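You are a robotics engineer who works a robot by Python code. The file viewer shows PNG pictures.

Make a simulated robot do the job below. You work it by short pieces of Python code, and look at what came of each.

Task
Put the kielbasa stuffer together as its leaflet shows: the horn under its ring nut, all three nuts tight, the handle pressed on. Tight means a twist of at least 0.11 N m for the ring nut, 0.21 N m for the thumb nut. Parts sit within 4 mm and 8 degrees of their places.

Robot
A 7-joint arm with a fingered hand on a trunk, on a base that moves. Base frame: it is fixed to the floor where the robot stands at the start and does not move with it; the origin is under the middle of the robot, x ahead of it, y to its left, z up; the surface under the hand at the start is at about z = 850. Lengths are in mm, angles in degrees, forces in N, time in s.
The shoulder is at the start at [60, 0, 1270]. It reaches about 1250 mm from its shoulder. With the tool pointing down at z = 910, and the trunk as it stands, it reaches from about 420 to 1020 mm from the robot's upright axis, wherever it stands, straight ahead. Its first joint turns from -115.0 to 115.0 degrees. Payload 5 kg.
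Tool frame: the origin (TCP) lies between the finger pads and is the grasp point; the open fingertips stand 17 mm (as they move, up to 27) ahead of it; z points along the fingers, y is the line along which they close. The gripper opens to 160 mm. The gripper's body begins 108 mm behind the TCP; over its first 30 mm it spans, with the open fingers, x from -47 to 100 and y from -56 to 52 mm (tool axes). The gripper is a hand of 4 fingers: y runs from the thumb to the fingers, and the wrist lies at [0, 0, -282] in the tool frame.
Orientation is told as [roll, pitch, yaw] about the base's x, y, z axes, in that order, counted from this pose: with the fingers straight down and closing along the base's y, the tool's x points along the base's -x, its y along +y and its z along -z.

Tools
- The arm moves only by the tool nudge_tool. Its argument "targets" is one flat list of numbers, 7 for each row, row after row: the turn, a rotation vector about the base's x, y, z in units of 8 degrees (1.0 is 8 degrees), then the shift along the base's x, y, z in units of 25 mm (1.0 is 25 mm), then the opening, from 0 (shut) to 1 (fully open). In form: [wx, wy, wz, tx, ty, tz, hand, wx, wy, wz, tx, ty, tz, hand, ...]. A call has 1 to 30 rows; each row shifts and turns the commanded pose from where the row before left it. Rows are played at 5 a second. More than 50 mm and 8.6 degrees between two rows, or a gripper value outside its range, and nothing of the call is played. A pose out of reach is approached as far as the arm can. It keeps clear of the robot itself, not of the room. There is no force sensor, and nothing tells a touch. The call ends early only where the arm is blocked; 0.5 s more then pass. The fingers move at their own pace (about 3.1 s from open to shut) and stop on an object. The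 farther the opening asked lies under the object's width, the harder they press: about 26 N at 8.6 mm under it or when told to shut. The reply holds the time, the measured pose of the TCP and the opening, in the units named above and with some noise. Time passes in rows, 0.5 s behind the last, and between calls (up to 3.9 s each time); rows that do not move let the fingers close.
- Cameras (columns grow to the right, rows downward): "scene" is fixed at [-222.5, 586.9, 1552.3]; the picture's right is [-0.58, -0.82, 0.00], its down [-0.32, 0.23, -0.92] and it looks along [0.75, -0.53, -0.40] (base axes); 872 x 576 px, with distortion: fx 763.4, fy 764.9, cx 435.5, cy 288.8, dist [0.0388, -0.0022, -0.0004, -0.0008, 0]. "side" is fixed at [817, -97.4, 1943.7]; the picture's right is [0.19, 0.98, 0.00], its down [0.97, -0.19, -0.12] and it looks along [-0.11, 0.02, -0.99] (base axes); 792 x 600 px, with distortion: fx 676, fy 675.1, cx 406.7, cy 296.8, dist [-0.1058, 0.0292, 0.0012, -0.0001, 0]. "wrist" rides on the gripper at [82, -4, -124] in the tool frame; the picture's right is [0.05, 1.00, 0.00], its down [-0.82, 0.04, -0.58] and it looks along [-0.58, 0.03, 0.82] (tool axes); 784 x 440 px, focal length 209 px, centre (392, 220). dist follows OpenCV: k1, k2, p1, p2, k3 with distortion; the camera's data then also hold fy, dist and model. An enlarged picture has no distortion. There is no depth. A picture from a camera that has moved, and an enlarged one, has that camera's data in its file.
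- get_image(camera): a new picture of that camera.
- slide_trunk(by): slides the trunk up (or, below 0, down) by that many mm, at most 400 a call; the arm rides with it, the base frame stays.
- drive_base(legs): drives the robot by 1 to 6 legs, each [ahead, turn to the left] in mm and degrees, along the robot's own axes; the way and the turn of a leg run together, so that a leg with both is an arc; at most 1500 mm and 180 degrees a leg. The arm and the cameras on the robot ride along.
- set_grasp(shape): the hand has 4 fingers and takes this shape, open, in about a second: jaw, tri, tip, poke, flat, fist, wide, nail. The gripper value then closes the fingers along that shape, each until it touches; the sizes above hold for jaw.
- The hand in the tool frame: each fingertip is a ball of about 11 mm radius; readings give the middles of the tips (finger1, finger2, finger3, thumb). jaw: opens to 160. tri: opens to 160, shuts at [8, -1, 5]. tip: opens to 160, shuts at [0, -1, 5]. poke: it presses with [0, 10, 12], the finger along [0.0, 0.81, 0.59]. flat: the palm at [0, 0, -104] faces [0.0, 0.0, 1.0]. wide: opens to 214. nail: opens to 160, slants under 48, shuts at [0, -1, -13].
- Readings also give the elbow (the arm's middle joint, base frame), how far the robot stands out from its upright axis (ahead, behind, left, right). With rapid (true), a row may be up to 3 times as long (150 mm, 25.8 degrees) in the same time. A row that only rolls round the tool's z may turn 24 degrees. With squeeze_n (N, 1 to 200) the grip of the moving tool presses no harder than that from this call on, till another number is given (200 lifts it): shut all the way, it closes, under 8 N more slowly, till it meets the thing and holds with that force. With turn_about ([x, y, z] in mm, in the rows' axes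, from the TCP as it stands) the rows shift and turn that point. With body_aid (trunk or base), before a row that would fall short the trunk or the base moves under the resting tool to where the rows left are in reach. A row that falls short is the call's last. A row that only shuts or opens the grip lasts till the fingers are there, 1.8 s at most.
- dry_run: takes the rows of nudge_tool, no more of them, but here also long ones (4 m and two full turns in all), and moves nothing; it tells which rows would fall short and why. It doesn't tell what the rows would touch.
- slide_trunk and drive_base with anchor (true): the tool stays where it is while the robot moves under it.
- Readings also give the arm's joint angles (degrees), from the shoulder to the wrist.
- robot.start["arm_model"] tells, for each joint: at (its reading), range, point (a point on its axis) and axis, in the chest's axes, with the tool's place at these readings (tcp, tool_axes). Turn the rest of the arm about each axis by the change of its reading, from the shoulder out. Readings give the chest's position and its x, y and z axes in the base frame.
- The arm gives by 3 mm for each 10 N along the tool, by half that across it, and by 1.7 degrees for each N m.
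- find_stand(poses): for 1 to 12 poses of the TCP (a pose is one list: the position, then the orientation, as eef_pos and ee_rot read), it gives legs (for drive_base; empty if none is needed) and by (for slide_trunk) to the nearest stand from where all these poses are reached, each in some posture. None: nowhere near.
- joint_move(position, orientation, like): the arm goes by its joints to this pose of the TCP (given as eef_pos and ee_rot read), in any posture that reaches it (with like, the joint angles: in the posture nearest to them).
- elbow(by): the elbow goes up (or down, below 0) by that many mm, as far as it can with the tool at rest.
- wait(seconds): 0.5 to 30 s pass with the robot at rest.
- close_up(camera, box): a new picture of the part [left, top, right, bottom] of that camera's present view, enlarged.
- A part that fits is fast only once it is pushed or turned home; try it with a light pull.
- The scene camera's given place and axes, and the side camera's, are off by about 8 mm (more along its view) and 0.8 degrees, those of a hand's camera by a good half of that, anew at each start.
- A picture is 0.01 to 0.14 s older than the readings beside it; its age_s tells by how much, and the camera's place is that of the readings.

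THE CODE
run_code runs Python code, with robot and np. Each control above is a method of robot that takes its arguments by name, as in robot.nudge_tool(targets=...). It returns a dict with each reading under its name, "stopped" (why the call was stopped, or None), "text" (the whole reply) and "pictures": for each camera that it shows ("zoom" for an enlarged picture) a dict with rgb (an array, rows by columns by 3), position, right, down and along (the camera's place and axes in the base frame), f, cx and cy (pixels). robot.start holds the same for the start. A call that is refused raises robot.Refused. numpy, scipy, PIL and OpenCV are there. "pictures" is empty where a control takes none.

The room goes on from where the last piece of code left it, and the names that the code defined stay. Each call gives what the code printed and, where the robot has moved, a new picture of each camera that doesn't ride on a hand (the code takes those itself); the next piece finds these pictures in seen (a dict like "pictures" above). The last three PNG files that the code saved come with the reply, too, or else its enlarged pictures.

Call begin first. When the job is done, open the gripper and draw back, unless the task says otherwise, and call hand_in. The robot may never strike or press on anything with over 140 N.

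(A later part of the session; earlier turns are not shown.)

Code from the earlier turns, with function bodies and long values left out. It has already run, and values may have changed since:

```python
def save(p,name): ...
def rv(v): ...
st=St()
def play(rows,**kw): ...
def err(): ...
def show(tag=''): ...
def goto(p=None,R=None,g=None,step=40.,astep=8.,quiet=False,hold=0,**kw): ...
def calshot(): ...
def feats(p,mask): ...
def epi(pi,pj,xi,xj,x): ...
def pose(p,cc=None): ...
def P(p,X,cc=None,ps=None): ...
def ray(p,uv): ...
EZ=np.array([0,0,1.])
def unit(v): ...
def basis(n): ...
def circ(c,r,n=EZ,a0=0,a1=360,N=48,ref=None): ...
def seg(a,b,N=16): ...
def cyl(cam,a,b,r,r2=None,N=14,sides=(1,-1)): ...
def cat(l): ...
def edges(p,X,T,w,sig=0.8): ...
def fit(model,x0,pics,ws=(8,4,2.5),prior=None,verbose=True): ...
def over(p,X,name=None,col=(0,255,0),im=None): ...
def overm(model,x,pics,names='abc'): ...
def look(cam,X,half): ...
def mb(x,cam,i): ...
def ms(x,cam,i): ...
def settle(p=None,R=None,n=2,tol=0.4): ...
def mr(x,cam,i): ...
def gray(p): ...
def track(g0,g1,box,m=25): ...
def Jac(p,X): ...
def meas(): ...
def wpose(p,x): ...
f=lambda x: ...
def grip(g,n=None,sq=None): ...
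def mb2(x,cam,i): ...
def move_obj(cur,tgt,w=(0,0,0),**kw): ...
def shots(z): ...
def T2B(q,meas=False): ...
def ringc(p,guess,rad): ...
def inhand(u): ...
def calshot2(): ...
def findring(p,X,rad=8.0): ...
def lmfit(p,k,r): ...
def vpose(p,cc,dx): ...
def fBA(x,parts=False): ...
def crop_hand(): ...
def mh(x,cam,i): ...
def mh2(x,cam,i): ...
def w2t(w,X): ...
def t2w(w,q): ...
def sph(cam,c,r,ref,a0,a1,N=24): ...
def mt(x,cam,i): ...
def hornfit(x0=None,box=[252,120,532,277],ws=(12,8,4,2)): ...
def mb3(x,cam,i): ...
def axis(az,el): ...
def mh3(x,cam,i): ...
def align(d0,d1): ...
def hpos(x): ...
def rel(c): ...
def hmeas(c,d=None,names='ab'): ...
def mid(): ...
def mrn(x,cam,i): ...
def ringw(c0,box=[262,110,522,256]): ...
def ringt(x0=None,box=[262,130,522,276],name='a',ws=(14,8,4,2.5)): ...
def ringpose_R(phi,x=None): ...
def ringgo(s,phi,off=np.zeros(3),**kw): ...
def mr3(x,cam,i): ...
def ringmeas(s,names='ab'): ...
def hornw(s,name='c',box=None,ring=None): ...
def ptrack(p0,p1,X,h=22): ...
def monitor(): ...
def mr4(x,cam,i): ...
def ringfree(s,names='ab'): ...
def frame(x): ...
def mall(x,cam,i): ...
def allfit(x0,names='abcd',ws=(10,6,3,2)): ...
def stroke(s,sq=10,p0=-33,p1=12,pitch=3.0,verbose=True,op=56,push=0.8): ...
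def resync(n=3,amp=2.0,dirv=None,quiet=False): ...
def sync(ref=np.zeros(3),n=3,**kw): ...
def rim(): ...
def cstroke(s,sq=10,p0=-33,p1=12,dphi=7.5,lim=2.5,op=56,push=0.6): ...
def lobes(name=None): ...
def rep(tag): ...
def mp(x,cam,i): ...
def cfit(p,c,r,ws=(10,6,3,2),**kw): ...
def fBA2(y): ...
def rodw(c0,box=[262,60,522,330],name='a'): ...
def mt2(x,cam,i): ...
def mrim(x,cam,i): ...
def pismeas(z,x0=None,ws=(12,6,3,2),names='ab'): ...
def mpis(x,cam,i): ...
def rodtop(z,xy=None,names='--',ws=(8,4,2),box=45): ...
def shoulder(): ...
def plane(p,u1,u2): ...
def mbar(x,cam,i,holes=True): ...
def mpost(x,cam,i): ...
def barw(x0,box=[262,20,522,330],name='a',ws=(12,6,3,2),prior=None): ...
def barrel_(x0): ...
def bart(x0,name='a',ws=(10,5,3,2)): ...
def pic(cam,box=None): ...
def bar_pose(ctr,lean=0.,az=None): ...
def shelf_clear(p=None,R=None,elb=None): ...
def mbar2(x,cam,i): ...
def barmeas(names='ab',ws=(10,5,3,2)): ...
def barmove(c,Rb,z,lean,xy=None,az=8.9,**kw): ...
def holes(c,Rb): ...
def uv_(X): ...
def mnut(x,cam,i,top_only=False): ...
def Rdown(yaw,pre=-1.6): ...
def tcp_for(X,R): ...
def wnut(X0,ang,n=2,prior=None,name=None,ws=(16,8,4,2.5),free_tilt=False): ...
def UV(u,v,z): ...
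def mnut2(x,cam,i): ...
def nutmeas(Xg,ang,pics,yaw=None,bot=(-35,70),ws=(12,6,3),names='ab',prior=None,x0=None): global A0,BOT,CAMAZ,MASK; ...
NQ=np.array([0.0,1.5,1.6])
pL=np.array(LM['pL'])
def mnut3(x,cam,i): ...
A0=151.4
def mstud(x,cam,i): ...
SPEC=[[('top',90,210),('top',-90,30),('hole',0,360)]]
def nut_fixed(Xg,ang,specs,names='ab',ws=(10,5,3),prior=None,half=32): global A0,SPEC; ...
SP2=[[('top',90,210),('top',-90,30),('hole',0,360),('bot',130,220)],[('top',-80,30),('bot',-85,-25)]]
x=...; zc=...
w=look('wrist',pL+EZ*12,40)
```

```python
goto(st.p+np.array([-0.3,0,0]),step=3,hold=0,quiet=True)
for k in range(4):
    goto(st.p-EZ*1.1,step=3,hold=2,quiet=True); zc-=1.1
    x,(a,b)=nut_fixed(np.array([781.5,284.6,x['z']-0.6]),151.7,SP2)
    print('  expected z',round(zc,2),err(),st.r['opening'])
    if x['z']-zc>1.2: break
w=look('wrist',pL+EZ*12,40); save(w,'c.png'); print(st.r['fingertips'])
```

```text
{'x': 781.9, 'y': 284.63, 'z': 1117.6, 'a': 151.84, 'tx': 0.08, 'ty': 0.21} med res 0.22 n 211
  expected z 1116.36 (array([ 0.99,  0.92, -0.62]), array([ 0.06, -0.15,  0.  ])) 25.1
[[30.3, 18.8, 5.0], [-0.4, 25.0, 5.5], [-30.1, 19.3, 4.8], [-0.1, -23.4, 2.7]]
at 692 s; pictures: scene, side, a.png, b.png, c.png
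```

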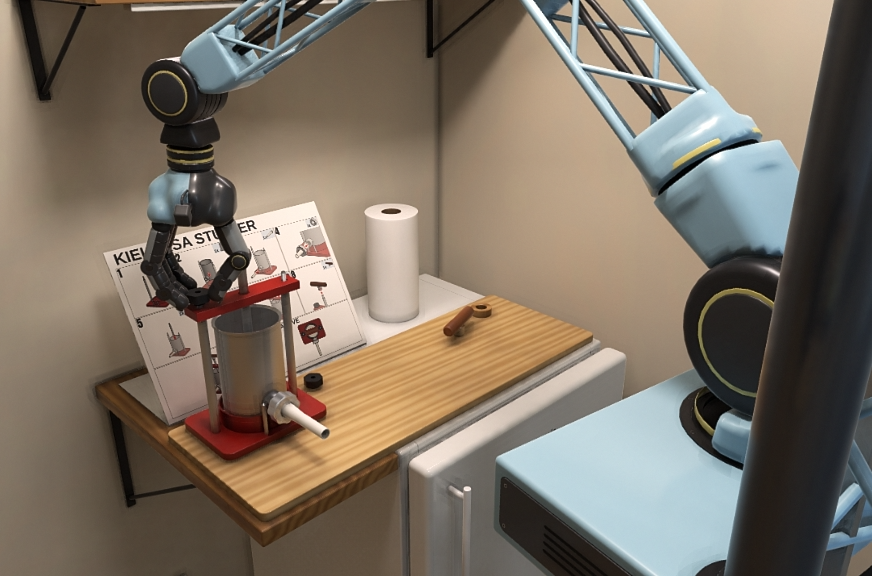

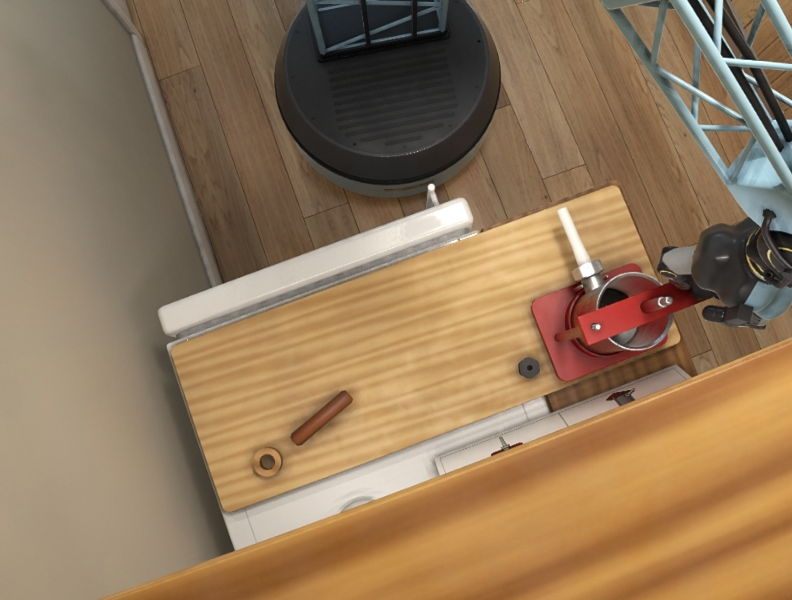

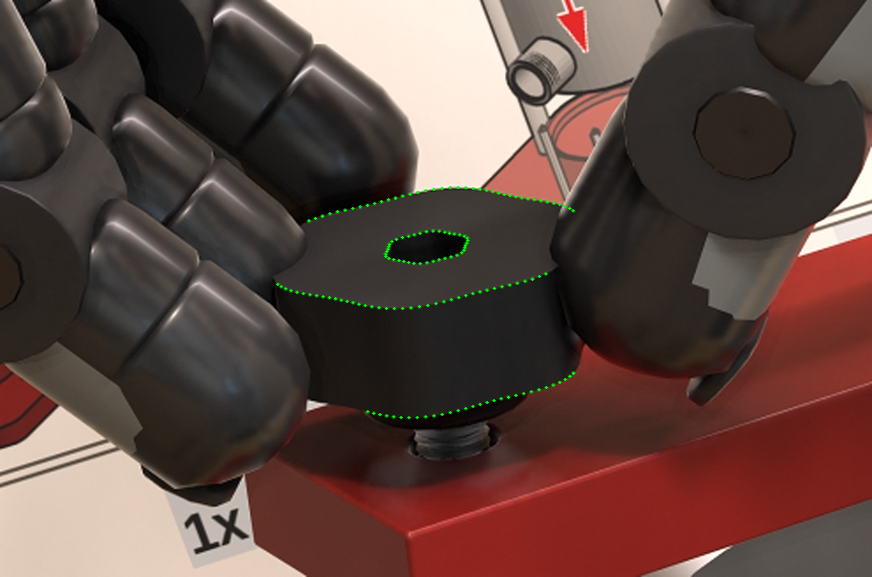

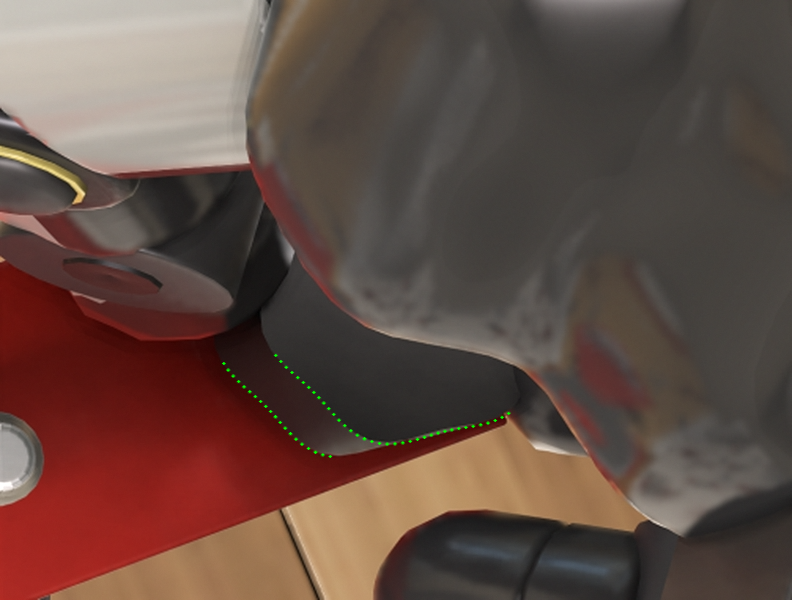

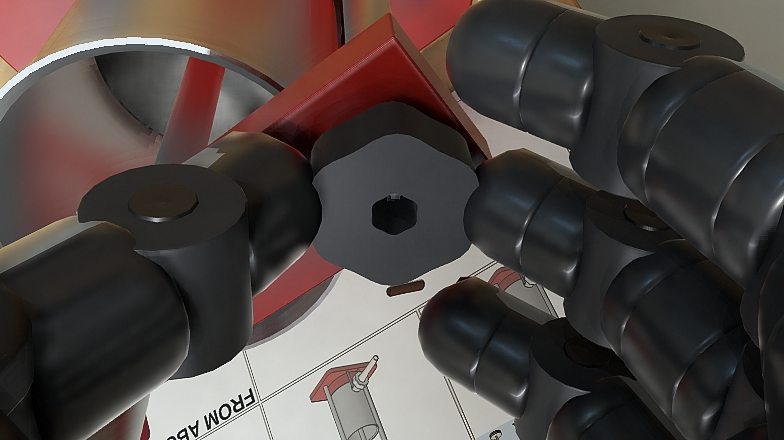

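```python
def turn(cen,deg,dz=0.,astep=8.,g=None,hold=2,**kw):
    n=int(np.ceil(abs(deg)/astep)); rows=[]; p=st.p.copy(); g=st.g if g is None else g
    for k in range(n):
        Rw=rv([0,0,deg/n]); pn=cen+Rw@(p-cen)+EZ*dz/n; rows.append([0,0,deg/n/8,*((pn-p)/25),g]); p=pn
    play(rows+[[0,0,0,0,0,0,g]]*hold,**kw)
cenL=T2B(NQ); print(cenL)
for k in range(2):
    turn(cenL,-40,dz=-0.25,astep=6); show()
    ang=151.8-40*(k+1)
    w=look('wrist',pL+EZ*12,40); yw=st.r['ee_rot'][2]
    A0=ang; SPEC=[[('top',yw+120,yw+240),('top',yw-60,yw+60),('hole',0,360)]]
    Xw=t2w(w,NQ-[0,0,.5]); xw=fit(mnut3,dict(x=Xw[0],y=Xw[1],z=Xw[2],a=ang,tx=0,ty=0),[w],ws=(8,4,2)); print(w2t(w,[xw['x'],xw['y'],xw['z']]))
    a=look('scene',np.r_[pL[:2],1113],32); save(a,'ab'[k]+'.png')
save(w,'c.png')
```

```text
[ 780.52  283.56 1118.21]
 pos [ 779.8  283.5 1120.5] rpy [  3.8  -0.1 -70.3] open 24.6 | err [0.79 0.48 1.03] [ 0.17 -0.19 -0.1 ] | J [ -5.6  41.3  24.2  86.  -20.2  53.1  16.1]
{'x': 781.85, 'y': 284.4, 'z': 1119.68, 'a': 113.61, 'tx': 0.3, 'ty': -0.25} med res 0.02 n 126
[0.16 2.17 0.97]
 pos [ 779.2  285.7 1119.7] rpy [   3.8    0.2 -109.6] open 24.4 | err [0.18 1.59 0.48] [ 0.3  -0.36  0.6 ] | J [-13.7  40.2  13.2  85.1 -13.6  53.3  51.5]
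{'x': 781.17, 'y': 285.07, 'z': 1118.56, 'a': 74.72, 'tx': -0.07, 'ty': -0.44} med res 0.02 n 125
[0.06 1.99 1.27]
at 696 s; pictures: scene, side, a.png, b.png, c.png
```

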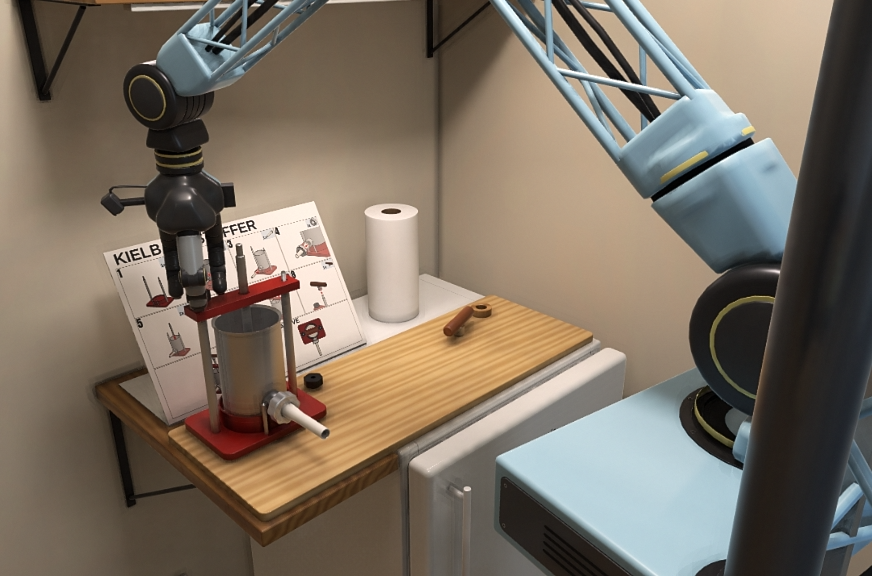

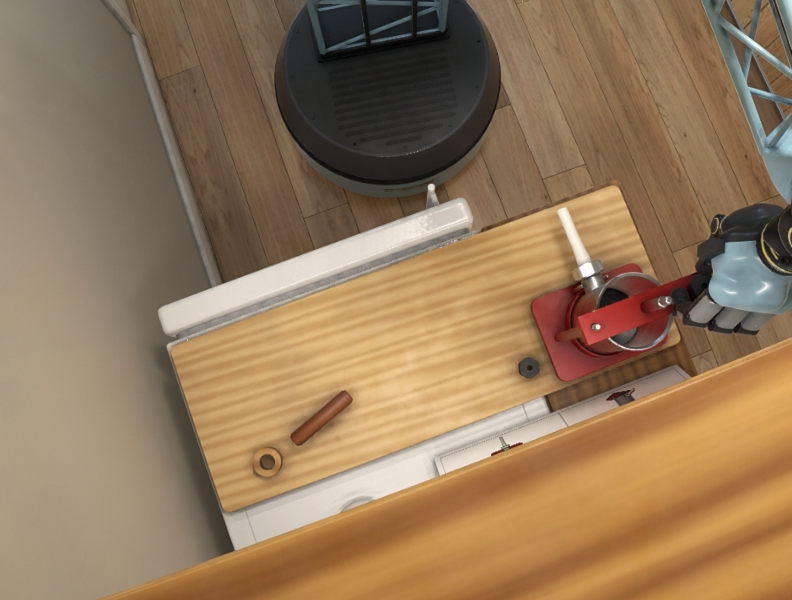

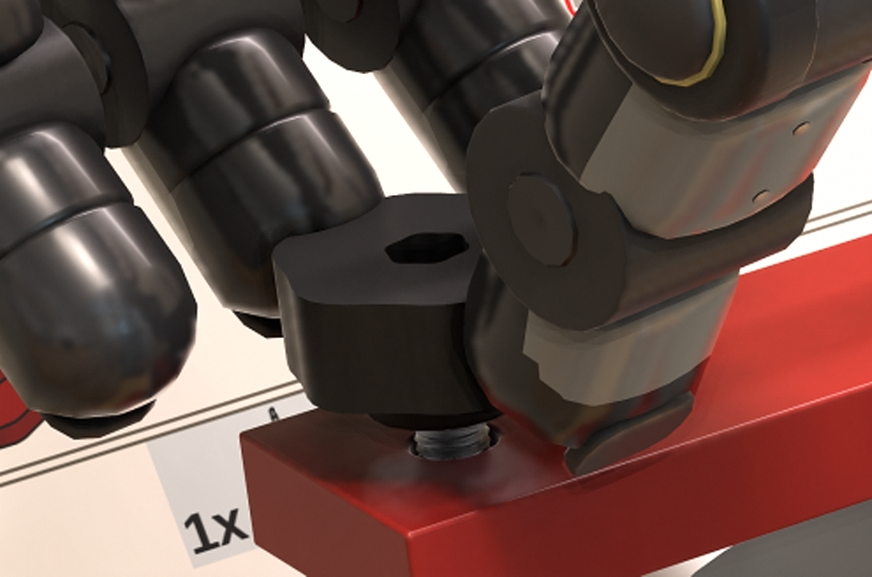

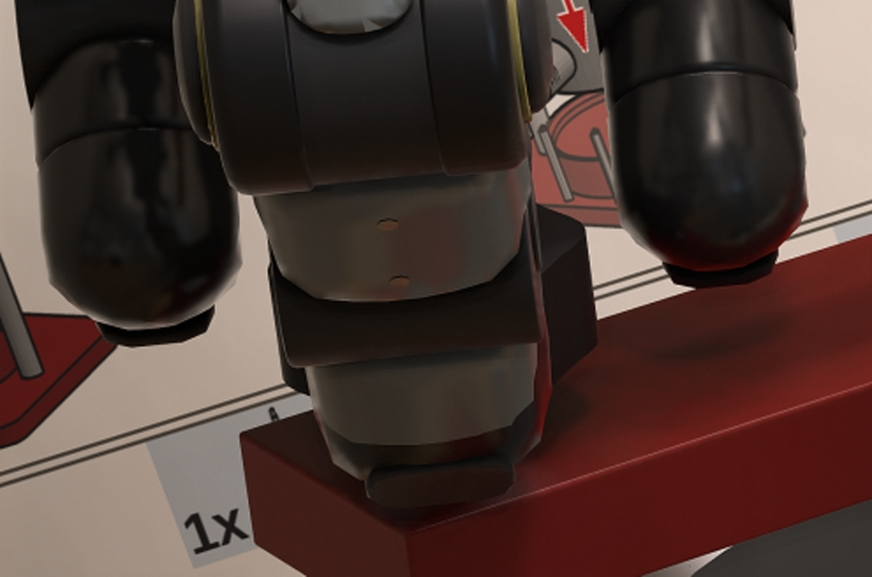

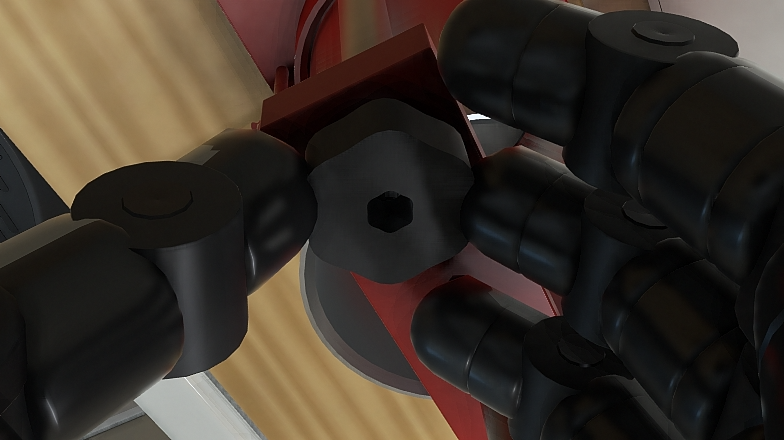

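```python
grip(44/160,n=3)
turn(cenL,+55,astep=8); show()
def nut_w(ang,q0,name=None,ws=(10,5,2.5),tilt=True):
    global A0,SPEC
    w=look('wrist',T2B(q0),36); yw=st.r['ee_rot'][2]
    A0=ang; SPEC=[[('top',yw+115,yw+245),('top',yw-65,yw+65),('hole',0,360)]]
    Xw=t2w(w,q0); x0=dict(x=Xw[0],y=Xw[1],z=Xw[2],a=ang)
    if tilt: x0.update(tx=0,ty=0)
    xw=fit(mnut3,x0,[w],ws=ws,verbose=False)
    if name: overm(mnut3,xw,[w],name)
    return w2t(w,[xw['x'],xw['y'],xw['z']]),xw
q,xw=nut_w(74.7,np.array([0,1.8,1.2]),'c'); print(q,xw,T2B(q))
x,(a,)=nut_fixed(np.array([781.9,284.63,1117.3]),xw['a'],[[('top',90,200),('top',-30,90),('hole',0,360)]],prior=dict(x=.01,tx=.01,ty=.01))
```

```text
open 44.0 tips [[29.8, 31.8, 6.4], [0.5, 32.3, 6.8], [-30.4, 32.1, 6.2], [-0.1, -33.7, 4.0]]
 pos [ 779.4  283.7 1119.1] rpy [  3.8  -0.1 -55.1] open 44.0 | err [ 0.2   1.05 -0.12] [ 0.22 -0.13  0.1 ] | J [ -2.9  42.1  27.9  86.  -22.2  53.6   2.1]
[-0.46  2.44  0.04] {'x': 781.66, 'y': 284.72, 'z': 1119.22, 'a': 74.4, 'tx': -0.03, 'ty': -0.16} [ 781.46  283.66 1119.33]
{'x': 781.9, 'y': 284.61, 'z': 1117.35, 'a': 74.46, 'tx': 0.0, 'ty': 0.0} med res 0.25 n 122
at 700 s; pictures: scene, side, c.png, a.png
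```

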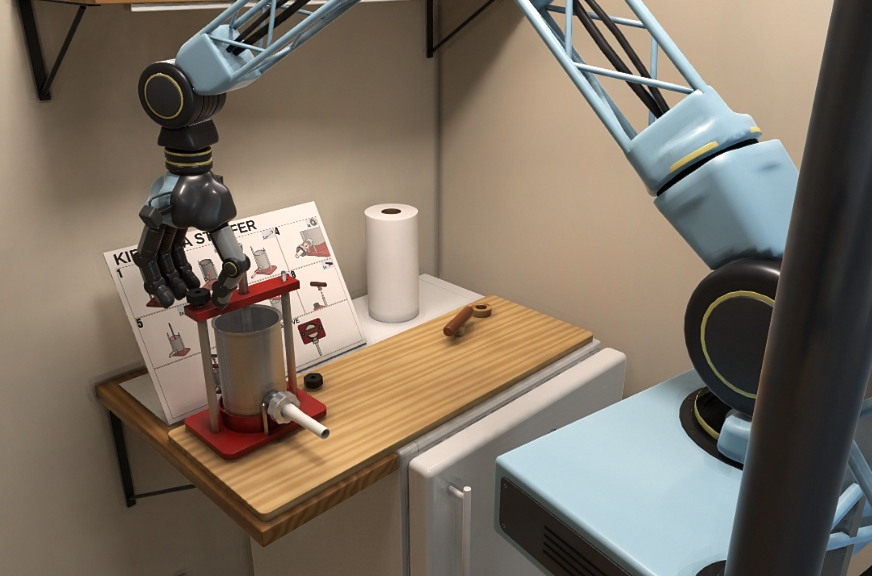

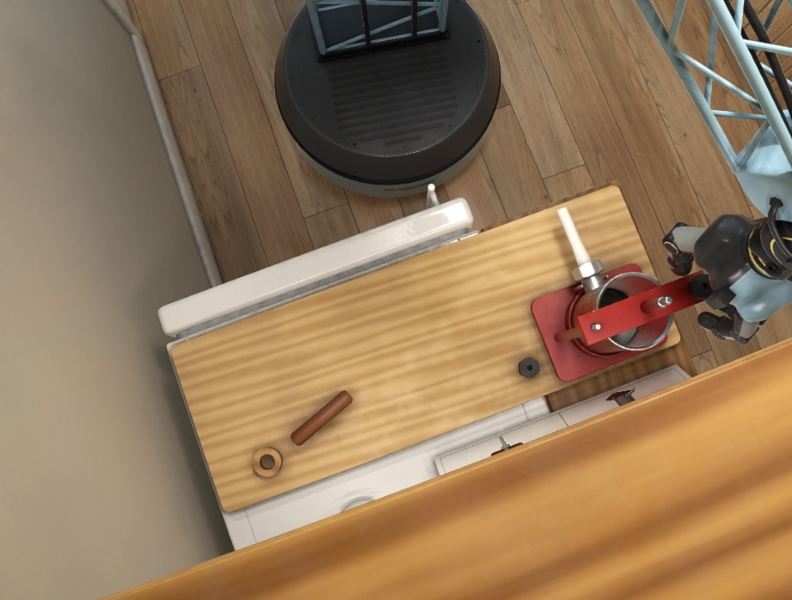

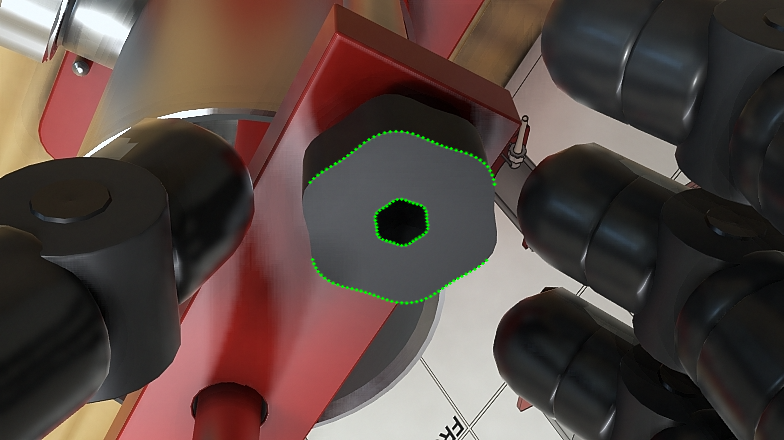

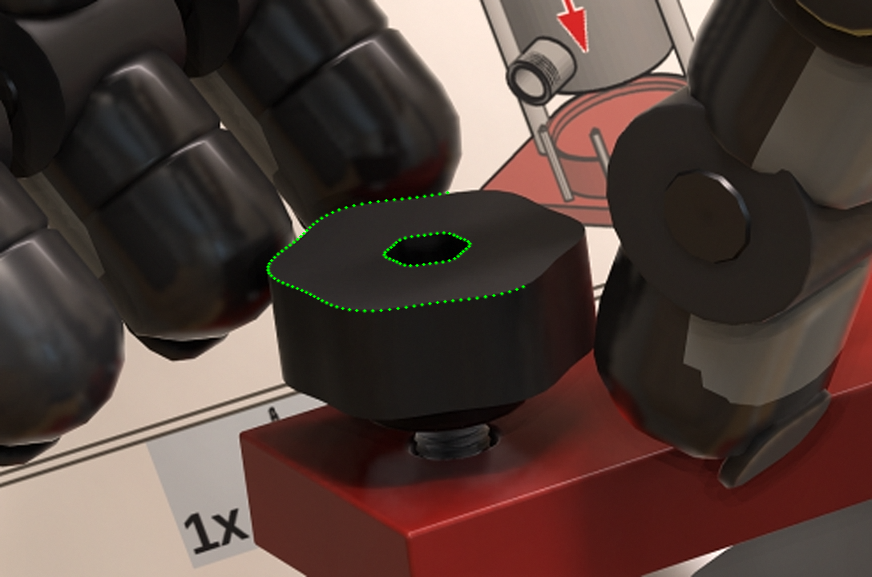

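```python
class NS: pass
ns=NS(); ns.ang=74.45; ns.q=q; ns.z=1117.35; ns.xy=np.array([781.9,284.62]); ns.tot=77; ns.y0=-51; ns.log=[]
def nut_scene(name=None):
    global A0,SPEC
    a=look('scene',np.r_[ns.xy,1113],32); A0=ns.ang; SPEC=[ns.spec]
    x=fit(mnut3,dict(x=ns.xy[0],y=ns.xy[1],z=ns.z,a=ns.ang),[a],ws=(8,4,3),prior=dict(x=.01),verbose=False)
    if name: overm(mnut3,x,[a],name)
    return x
ns.spec=[('top',90,200),('top',0,90),('hole',0,360)]
def regrip_pose(pre=-3.5,ty=1.0):
    """hand open near the nut: line it up with a pair of flats"""
    yaw=ns.y0+((ns.ang-ns.y0+30)%60-30)
    qz=float(np.clip(1113.0-ns.z,-1.5,1.3))
    return Rdown(yaw,pre),np.array([0,ty,qz]),yaw
def stroke(deg=60,sq=10,name=None):
    R,qt,yaw=regrip_pose(); cen=T2B(ns.q)
    goto(cen-R@qt,R,quiet=True,hold=2)
    q,xw=nut_w(ns.ang,qt,tilt=False); d=T2B(q)-T2B(qt)
    if np.linalg.norm(d)>4: raise RuntimeError(f'odd fit {q} {xw}')
    if np.linalg.norm(d)>0.35: goto(st.p+d,quiet=True)
    cen=T2B(qt)
    play([[0,0,0,0,0,0,20/160]]*2,squeeze_n=sq); e0,w0=err(); o0=st.r['opening']
    turn(cen,-deg,dz=-1.25*deg/360,astep=7.6); e1,w1=err(); o1=st.r['opening']
    q1,x1=nut_w(ns.ang-deg,qt+[0,.7,0],name=name,tilt=False,ws=(16,8,4,2.5))
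    play([[0,0,0,0,0,0,42/160]]*2)
    turn(cen,+deg,astep=8.5,hold=2); e2,w2=err()
    q2,x2=nut_w(x1['a'],qt,tilt=False); moved=ns.ang-x2['a']; ns.ang=x2['a']%60; ns.q=q2; ns.tot+=moved; ns.z-=moved*1.25/360
    xs=nut_scene('a' if name else None); ns.z=xs['z']
    print(f"yaw {yaw:.0f} corr {d.round(1)} open {o0}/{o1} lag {w1[2]:.2f} (free {w0[2]:.2f},{w2[2]:.2f}) in-hand {q1.round(1)} moved {moved:.1f} tot {ns.tot:.0f} scene y {xs['y']} z {xs['z']} J3 {st.r['joint angles'][2]}")
    return moved
for k in range(4):
    m=stroke(name='c')
    if m<45: break
```

```text
yaw -46 corr [ 0.2  0.7 -1. ] open 24.1/23.7 lag 0.35 (free 0.05,0.15) in-hand [-0.1  1.7 -1.7] moved 58.7 tot 136 scene y 284.63 z 1117.16 J3 30.6
yaw -44 corr [-0.3 -0.1 -0.2] open 24.7/23.2 lag 0.15 (free 0.35,0.25) in-hand [-0.1  1.5 -1.3] moved 60.2 tot 196 scene y 284.64 z 1116.96 J3 30.1
yaw -44 corr [-0.5 -0.3 -0.6] open 25.8/22.3 lag 0.45 (free 0.45,0.35) in-hand [ 0.1  1.7 -1.9] moved 57.6 tot 254 scene y 284.65 z 1116.76 J3 30.9
yaw -42 corr [-0.4 -0.1  0.5] open 28.5/24.2 lag 0.27 (free 0.37,0.27) in-hand [ 0.8  2.  -2.5] moved 40.0 tot 293 scene y 284.65 z 1116.64 J3 31.8
at 735 s; pictures: scene, side, c.png, a.png
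```

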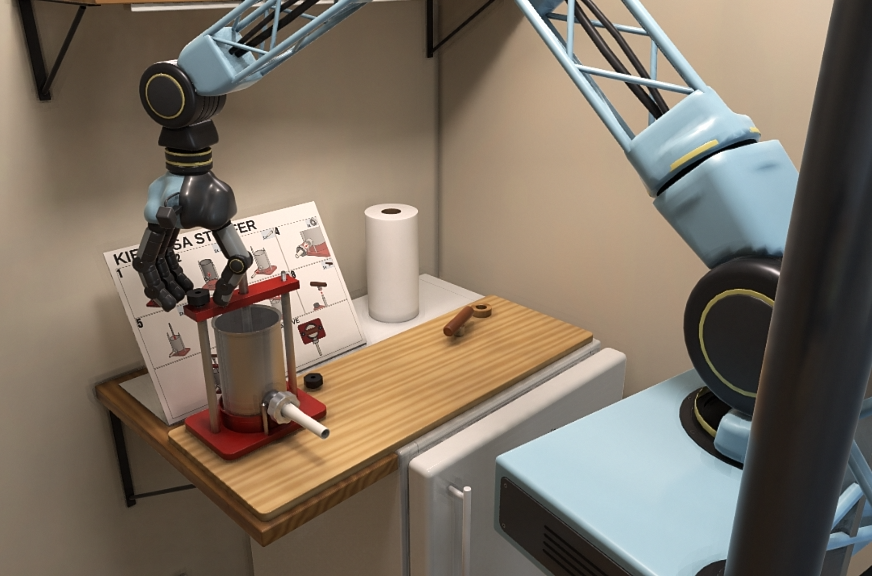

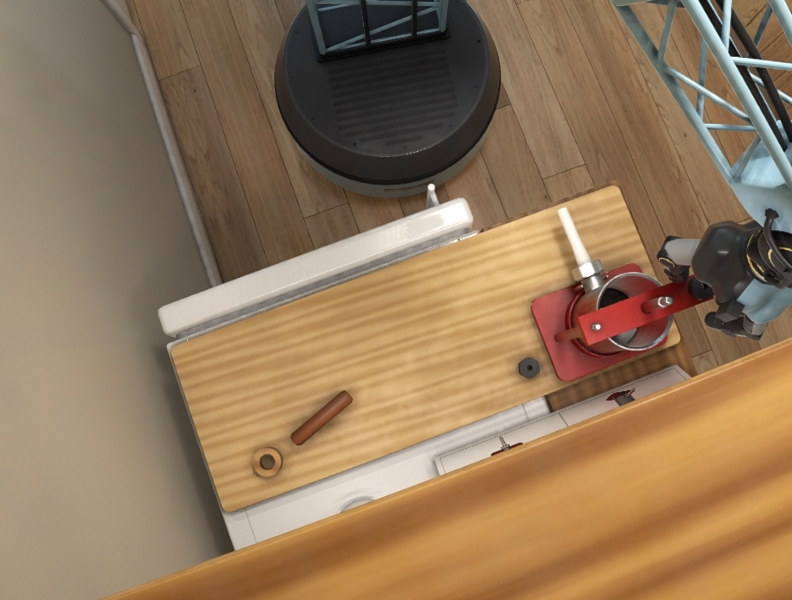

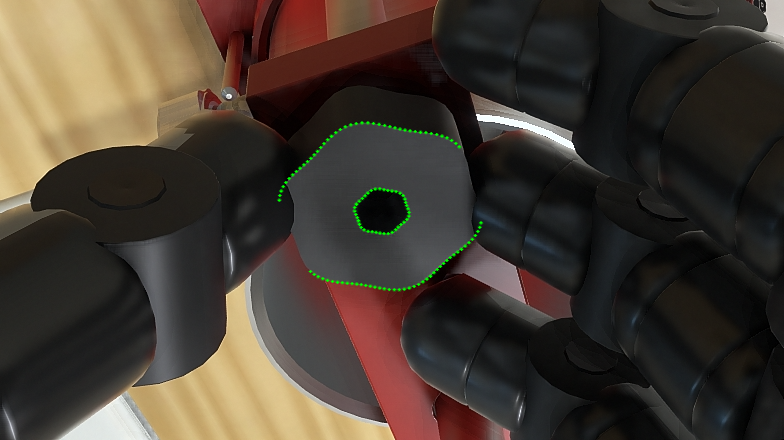

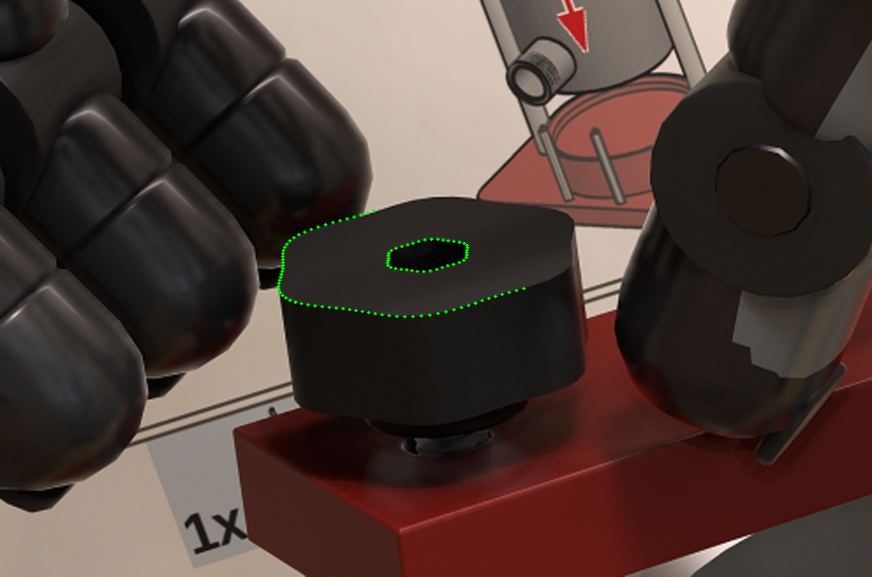

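```python
def regrip_pose(pre=-3.0,ty=1.2):
    yaw=ns.y0+((ns.ang-ns.y0+30)%60-30)
    qz=float(np.clip(1114.6-ns.z,0.2,2.2))
    return Rdown(yaw,pre),np.array([0,ty,qz]),yaw
def close_on(sq,g=22/160):
    for k in range(4):
        play([[0,0,0,0,0,0,g]]*(4 if k==0 else 2),squeeze_n=sq)
        if st.r['opening']<27.0: break
def stroke(deg=60,sq=10,name=None):
    R,qt,yaw=regrip_pose(); cen=T2B(ns.q)
    goto(cen-R@qt,R,quiet=True,hold=2)
    q,xw=nut_w(ns.ang,qt,tilt=False); d=T2B(q)-T2B(qt)
    if np.linalg.norm(d)>4: raise RuntimeError(f'odd fit {q} {xw}')
    if np.linalg.norm(d)>0.35: goto(st.p+d,quiet=True)
    cen=T2B(qt)
    close_on(sq); e0,w0=err(); o0=st.r['opening']
    turn(cen,-deg,dz=-1.25*deg/360,astep=7.6); e1,w1=err(); o1=st.r['opening']
    q1,x1=nut_w(ns.ang-deg,qt+[0,.7,0],name=name,tilt=False,ws=(16,8,4,2.5))
    play([[0,0,0,0,0,0,40/160]]*3)
    turn(cen,+deg,astep=8.5,hold=2); e2,w2=err()
    q2,x2=nut_w(x1['a'],qt,tilt=False); moved=ns.ang-x2['a']; ns.ang=x2['a']%60; ns.q=q2; ns.tot+=moved; ns.z-=moved*1.25/360
    xs=nut_scene('a' if name else None); ns.z=xs['z']
    print(f"yaw {yaw:.0f} corr {d.round(1)} open {o0}/{o1} lag {w1[2]:.2f} (free {w0[2]:.2f},{w2[2]:.2f}) in-hand {q1.round(1)} moved {moved:.1f} tot {ns.tot:.0f} scene y {xs['y']} z {xs['z']} J3 {st.r['joint angles'][2]}")
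    return moved
ns.y0=-40
import time; t0=time.time()
for k in range(8):
    m=stroke(name='c')
    if m<50: break
print(time.time()-t0, shelf_clear(), st.r['elbow'])
```

```text
yaw -22 corr [-0.1  0.6 -0. ] open 24.8/24.8 lag 0.13 (free 0.23,0.23) in-hand [-0.3  2.  -0.7] moved 59.7 tot 353 scene y 284.62 z 1116.42 J3 36.2
yaw -22 corr [ 0.3 -0.7 -0.2] open 25.1/22.7 lag 0.41 (free 0.31,0.41) in-hand [0.7 1.  0.3] moved 52.8 tot 406 scene y 284.68 z 1116.24 J3 36.4
yaw -14 corr [ 0.2 -0.5  0.4] open 26.6/26.1 lag 0.26 (free 0.26,0.36) in-hand [0.4 1.8 0.4] moved 58.5 tot 464 scene y 284.67 z 1116.04 J3 38.0
yaw -13 corr [ 0.1  0.7 -1. ] open 24.0/23.1 lag 0.32 (free 0.22,0.32) in-hand [-0.2  1.1  0.4] moved 60.5 tot 525 scene y 284.7 z 1115.83 J3 38.7
yaw -13 corr [-0.2 -0.8 -0.8] open 24.6/23.8 lag 0.44 (free 0.24,0.14) in-hand [0.6 1.3 0.5] moved 56.1 tot 581 scene y 284.68 z 1115.64 J3 38.2
yaw -70 corr [-0.5  0.3 -0.4] open 23.7/23.7 lag 0.34 (free 0.44,0.44) in-hand [-0.7  2.1  0.6] moved 54.5 tot 636 scene y 284.68 z 1115.46 J3 24.9
yaw -64 corr [ 0.4 -0.4  0.4] open 23.9/24.8 lag 0.15 (free 0.15,0.35) in-hand [0.7 1.7 0.1] moved 53.5 tot 689 scene y 284.68 z 1115.28 J3 25.4
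yaw -58 corr [-0.1  0.2 -0.2] open 24.8/24.0 lag 0.48 (free 0.48,0.28) in-hand [0.  1.4 0.3] moved 59.9 tot 749 scene y 284.69 z 1115.08 J3 27.6
161.7880518436432 (70.4, 34.2) [426.1, 43.0, 1611.0]
at 813 s; pictures: scene, side, c.png, a.png
```

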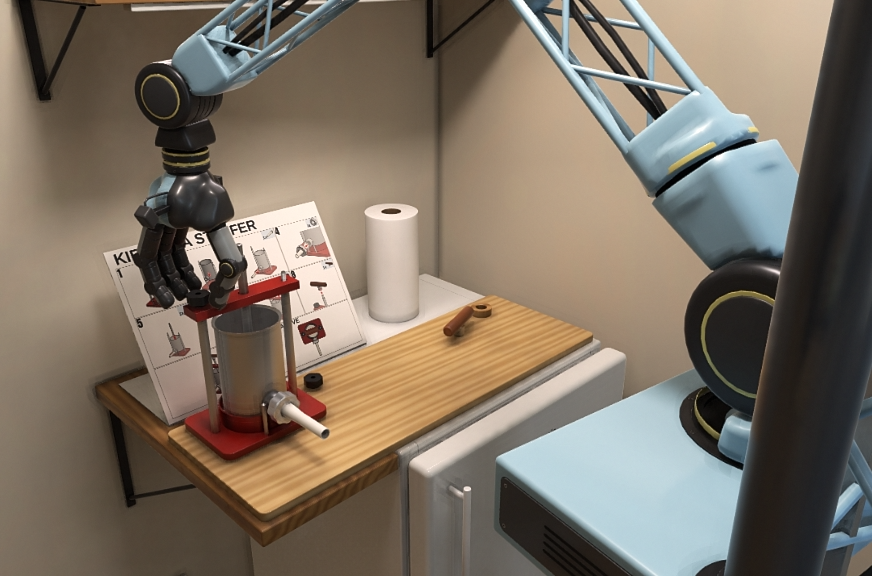

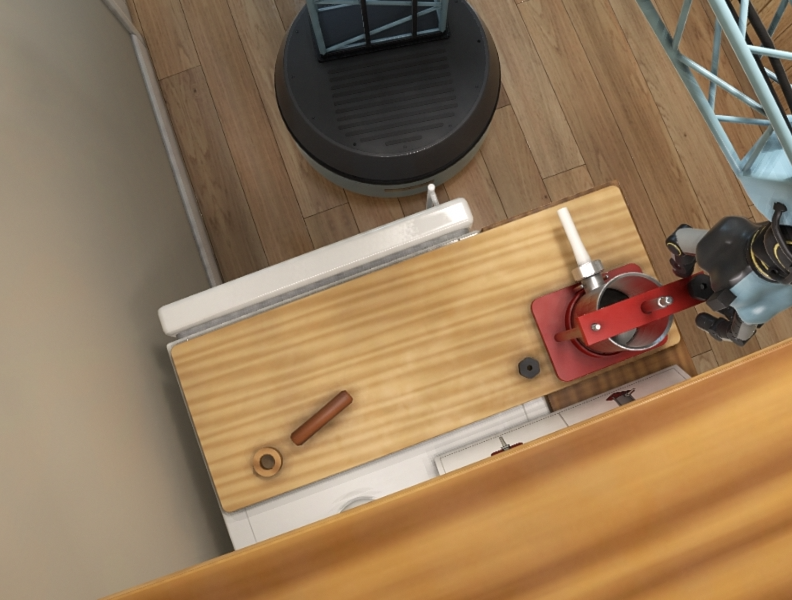

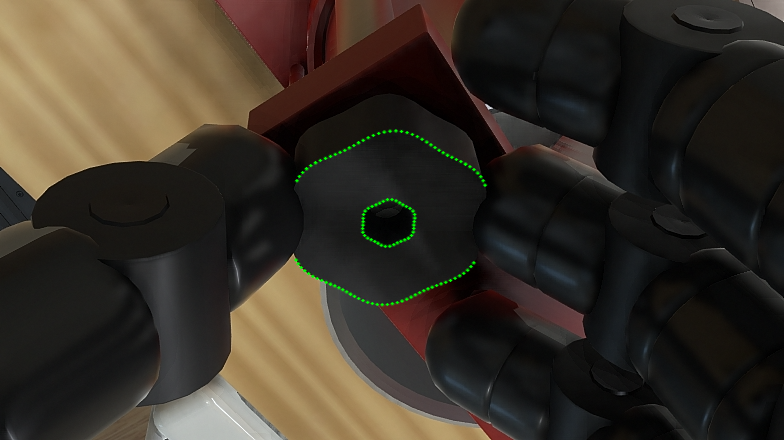

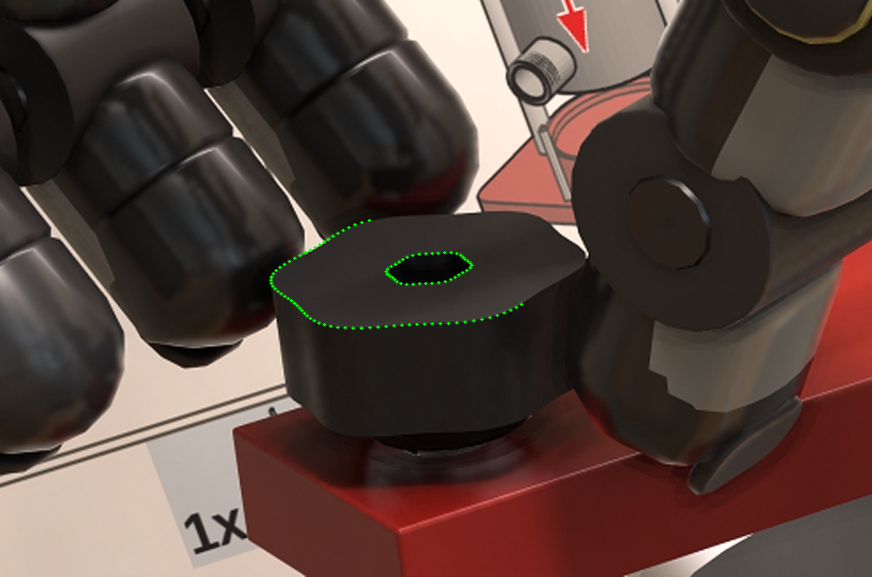

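```python
ns.y0=-52; ns.end=-103; ns.back=-41
def stroke(sq=10,name=None,end=None):
    R,qt,yaw=regrip_pose(); cen=T2B(ns.q); deg=yaw-(ns.end if end is None else end)
    goto(cen-R@qt,R,quiet=True,hold=2)
    q,xw=nut_w(ns.ang,qt,tilt=False); d=T2B(q)-T2B(qt)
    if np.linalg.norm(d)>4: raise RuntimeError(f'odd fit {q} {xw}')
    if np.linalg.norm(d)>0.35: goto(st.p+d,quiet=True)
    cen=T2B(qt)
    close_on(sq); e0,w0=err(); o0=st.r['opening']
    turn(cen,-deg,dz=-1.25*deg/360,astep=7.6); e1,w1=err(); o1=st.r['opening']
    q1,x1=nut_w(ns.ang-deg,qt+[0,.7,0],name=name,tilt=False,ws=(16,8,4,2.5))
    play([[0,0,0,0,0,0,40/160]]*3)
    turn(cen,ns.back-(yaw-deg),astep=8.5,hold=2); e2,w2=err()
    q2,x2=nut_w(x1['a'],qt,tilt=False); moved=ns.ang-x2['a']; ns.ang=x2['a']%60; ns.q=q2; ns.tot+=moved; ns.z-=moved*1.25/360
    xs=nut_scene('a' if name else None); ns.z=xs['z']
    print(f"yaw {yaw:.0f} deg {deg:.0f} corr {d.round(1)} open {o0}/{o1} lag {w1[2]:.2f} (free {w0[2]:.2f},{w2[2]:.2f}) in-hand {q1.round(1)} moved {moved:.1f} tot {ns.tot:.0f} scene y {xs['y']} z {xs['z']}")
    return deg-moved
for k in range(10):
    m=stroke(name='c')
    if m>12 or ns.z<1112.4: break
print(shelf_clear(), st.r['elbow'])
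```

```text
yaw -58 deg 46 corr [ 0.8 -0.1  0.8] open 25.5/23.4 lag 0.40 (free 0.10,0.50) in-hand [0.8 1.2 0.4] moved 42.6 tot 792 scene y 284.71 z 1114.94
yaw -40 deg 63 corr [ 0.2 -0.2 -0.3] open 25.2/24.1 lag 0.20 (free 0.26,0.40) in-hand [0.2 1.9 0.3] moved 55.8 tot 847 scene y 284.7 z 1114.75
yaw -36 deg 67 corr [-0.5  0.4  1.1] open 25.4/24.7 lag 0.30 (free 0.47,0.30) in-hand [-0.3  1.7  0.9] moved 67.3 tot 915 scene y 284.71 z 1114.52
yaw -43 deg 60 corr [ 0.4  0.1 -0.5] open 23.9/24.6 lag 0.30 (free 0.43,0.30) in-hand [ 0.3  1.6 -0.3] moved 56.7 tot 971 scene y 284.72 z 1114.33
yaw -40 deg 63 corr [-0.9  0.2 -0.5] open 25.8/25.5 lag 0.10 (free 0.32,0.30) in-hand [-0.1  2.4 -0.1] moved 60.9 tot 1032 scene y 284.72 z 1114.12
yaw -41 deg 62 corr [-0.4 -0.  -0.8] open 24.4/23.9 lag 0.30 (free 0.58,0.50) in-hand [0.5 1.6 0.5] moved 62.1 tot 1094 scene y 284.71 z 1113.9
yaw -43 deg 60 corr [-0.4  0.2  0.8] open 25.6/24.5 lag 0.30 (free 0.42,0.40) in-hand [0.3 1.  1. ] moved 58.1 tot 1152 scene y 284.72 z 1113.71
yaw -41 deg 62 corr [ 0.6 -0.1 -0.2] open 25.1/25.1 lag 0.70 (free 0.19,0.50) in-hand [-0.4  1.6  0.6] moved 59.8 tot 1212 scene y 284.72 z 1113.51
yaw -41 deg 62 corr [-0.5  0.3  0.3] open 23.9/23.4 lag 0.40 (free 0.65,0.50) in-hand [0.5 1.4 1.1] moved 61.6 tot 1274 scene y 284.71 z 1113.3
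yaw -42 deg 61 corr [-0.   0.6  0.4] open 25.2/24.0 lag 0.60 (free 0.34,0.40) in-hand [-0.8  1.3  1.7] moved 58.6 tot 1332 scene y 284.71 z 1113.08
(72.7, 35.8) [433.3, 31.5, 1606.2]
at 907 s; pictures: scene, side, c.png, a.png
```

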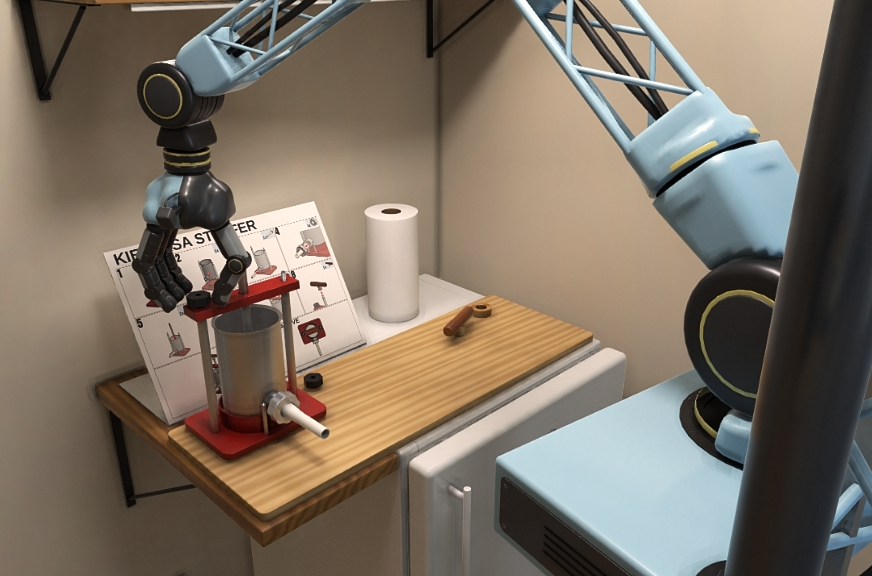

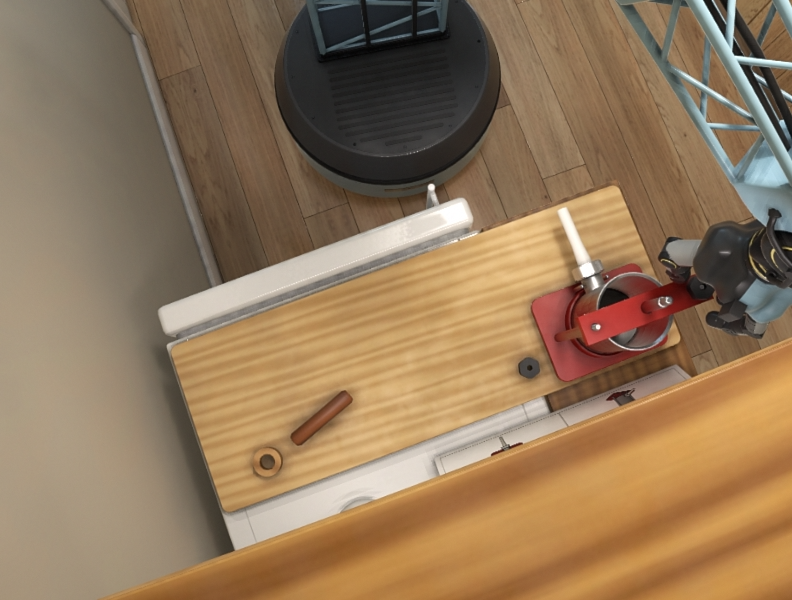

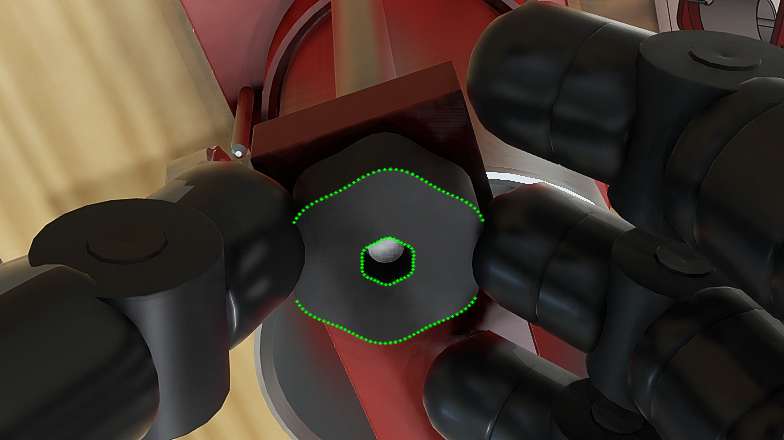

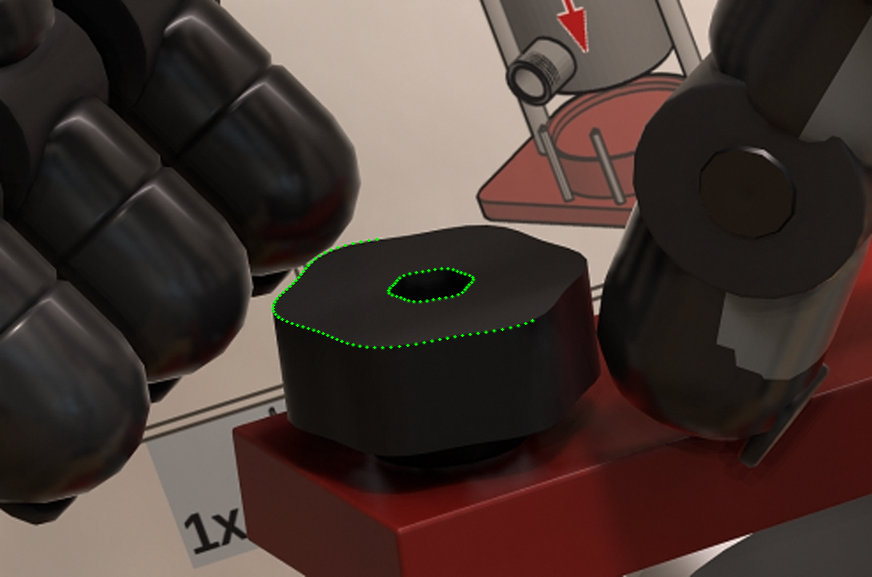

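```python
for k in range(9):
    m=stroke(name='c')
    if m>9 or ns.z<1111.0: break
print(shelf_clear(), st.r['elbow'])
```

```text
yaw -41 deg 62 corr [-0.3  0.7  0.5] open 24.0/24.6 lag 0.70 (free 0.06,0.40) in-hand [0.4 2.3 1.6] moved 57.1 tot 1389 scene y 284.75 z 1112.91
yaw -38 deg 65 corr [0.5 0.5 0.4] open 23.1/23.2 lag 0.50 (free 0.73,0.30) in-hand [0.4 2.1 1.3] moved 63.9 tot 1453 scene y 284.75 z 1112.76
yaw -42 deg 61 corr [ 0.2  0.3 -0.4] open 25.5/23.8 lag 0.60 (free 0.58,0.50) in-hand [0.5 1.7 1.3] moved 78.1 tot 1531 scene y 284.78 z 1112.73
yaw -60 deg 43 corr [ 0.3 -0.7  0.4] open 23.3/22.7 lag 0.50 (free 0.57,0.50) in-hand [0.6 1.  1.4] moved 60.4 tot 1592 scene y 284.77 z 1112.72
yaw -60 deg 43 corr [-0.2 -0.8 -0.4] open 24.9/24.6 lag 0.80 (free 0.36,0.60) in-hand [1.2 1.4 1.2] moved 18.4 tot 1610 scene y 284.76 z 1112.69
(74.6, 36.1) [435.6, 29.0, 1603.5]
at 956 s; pictures: scene, side, c.png, a.png
```

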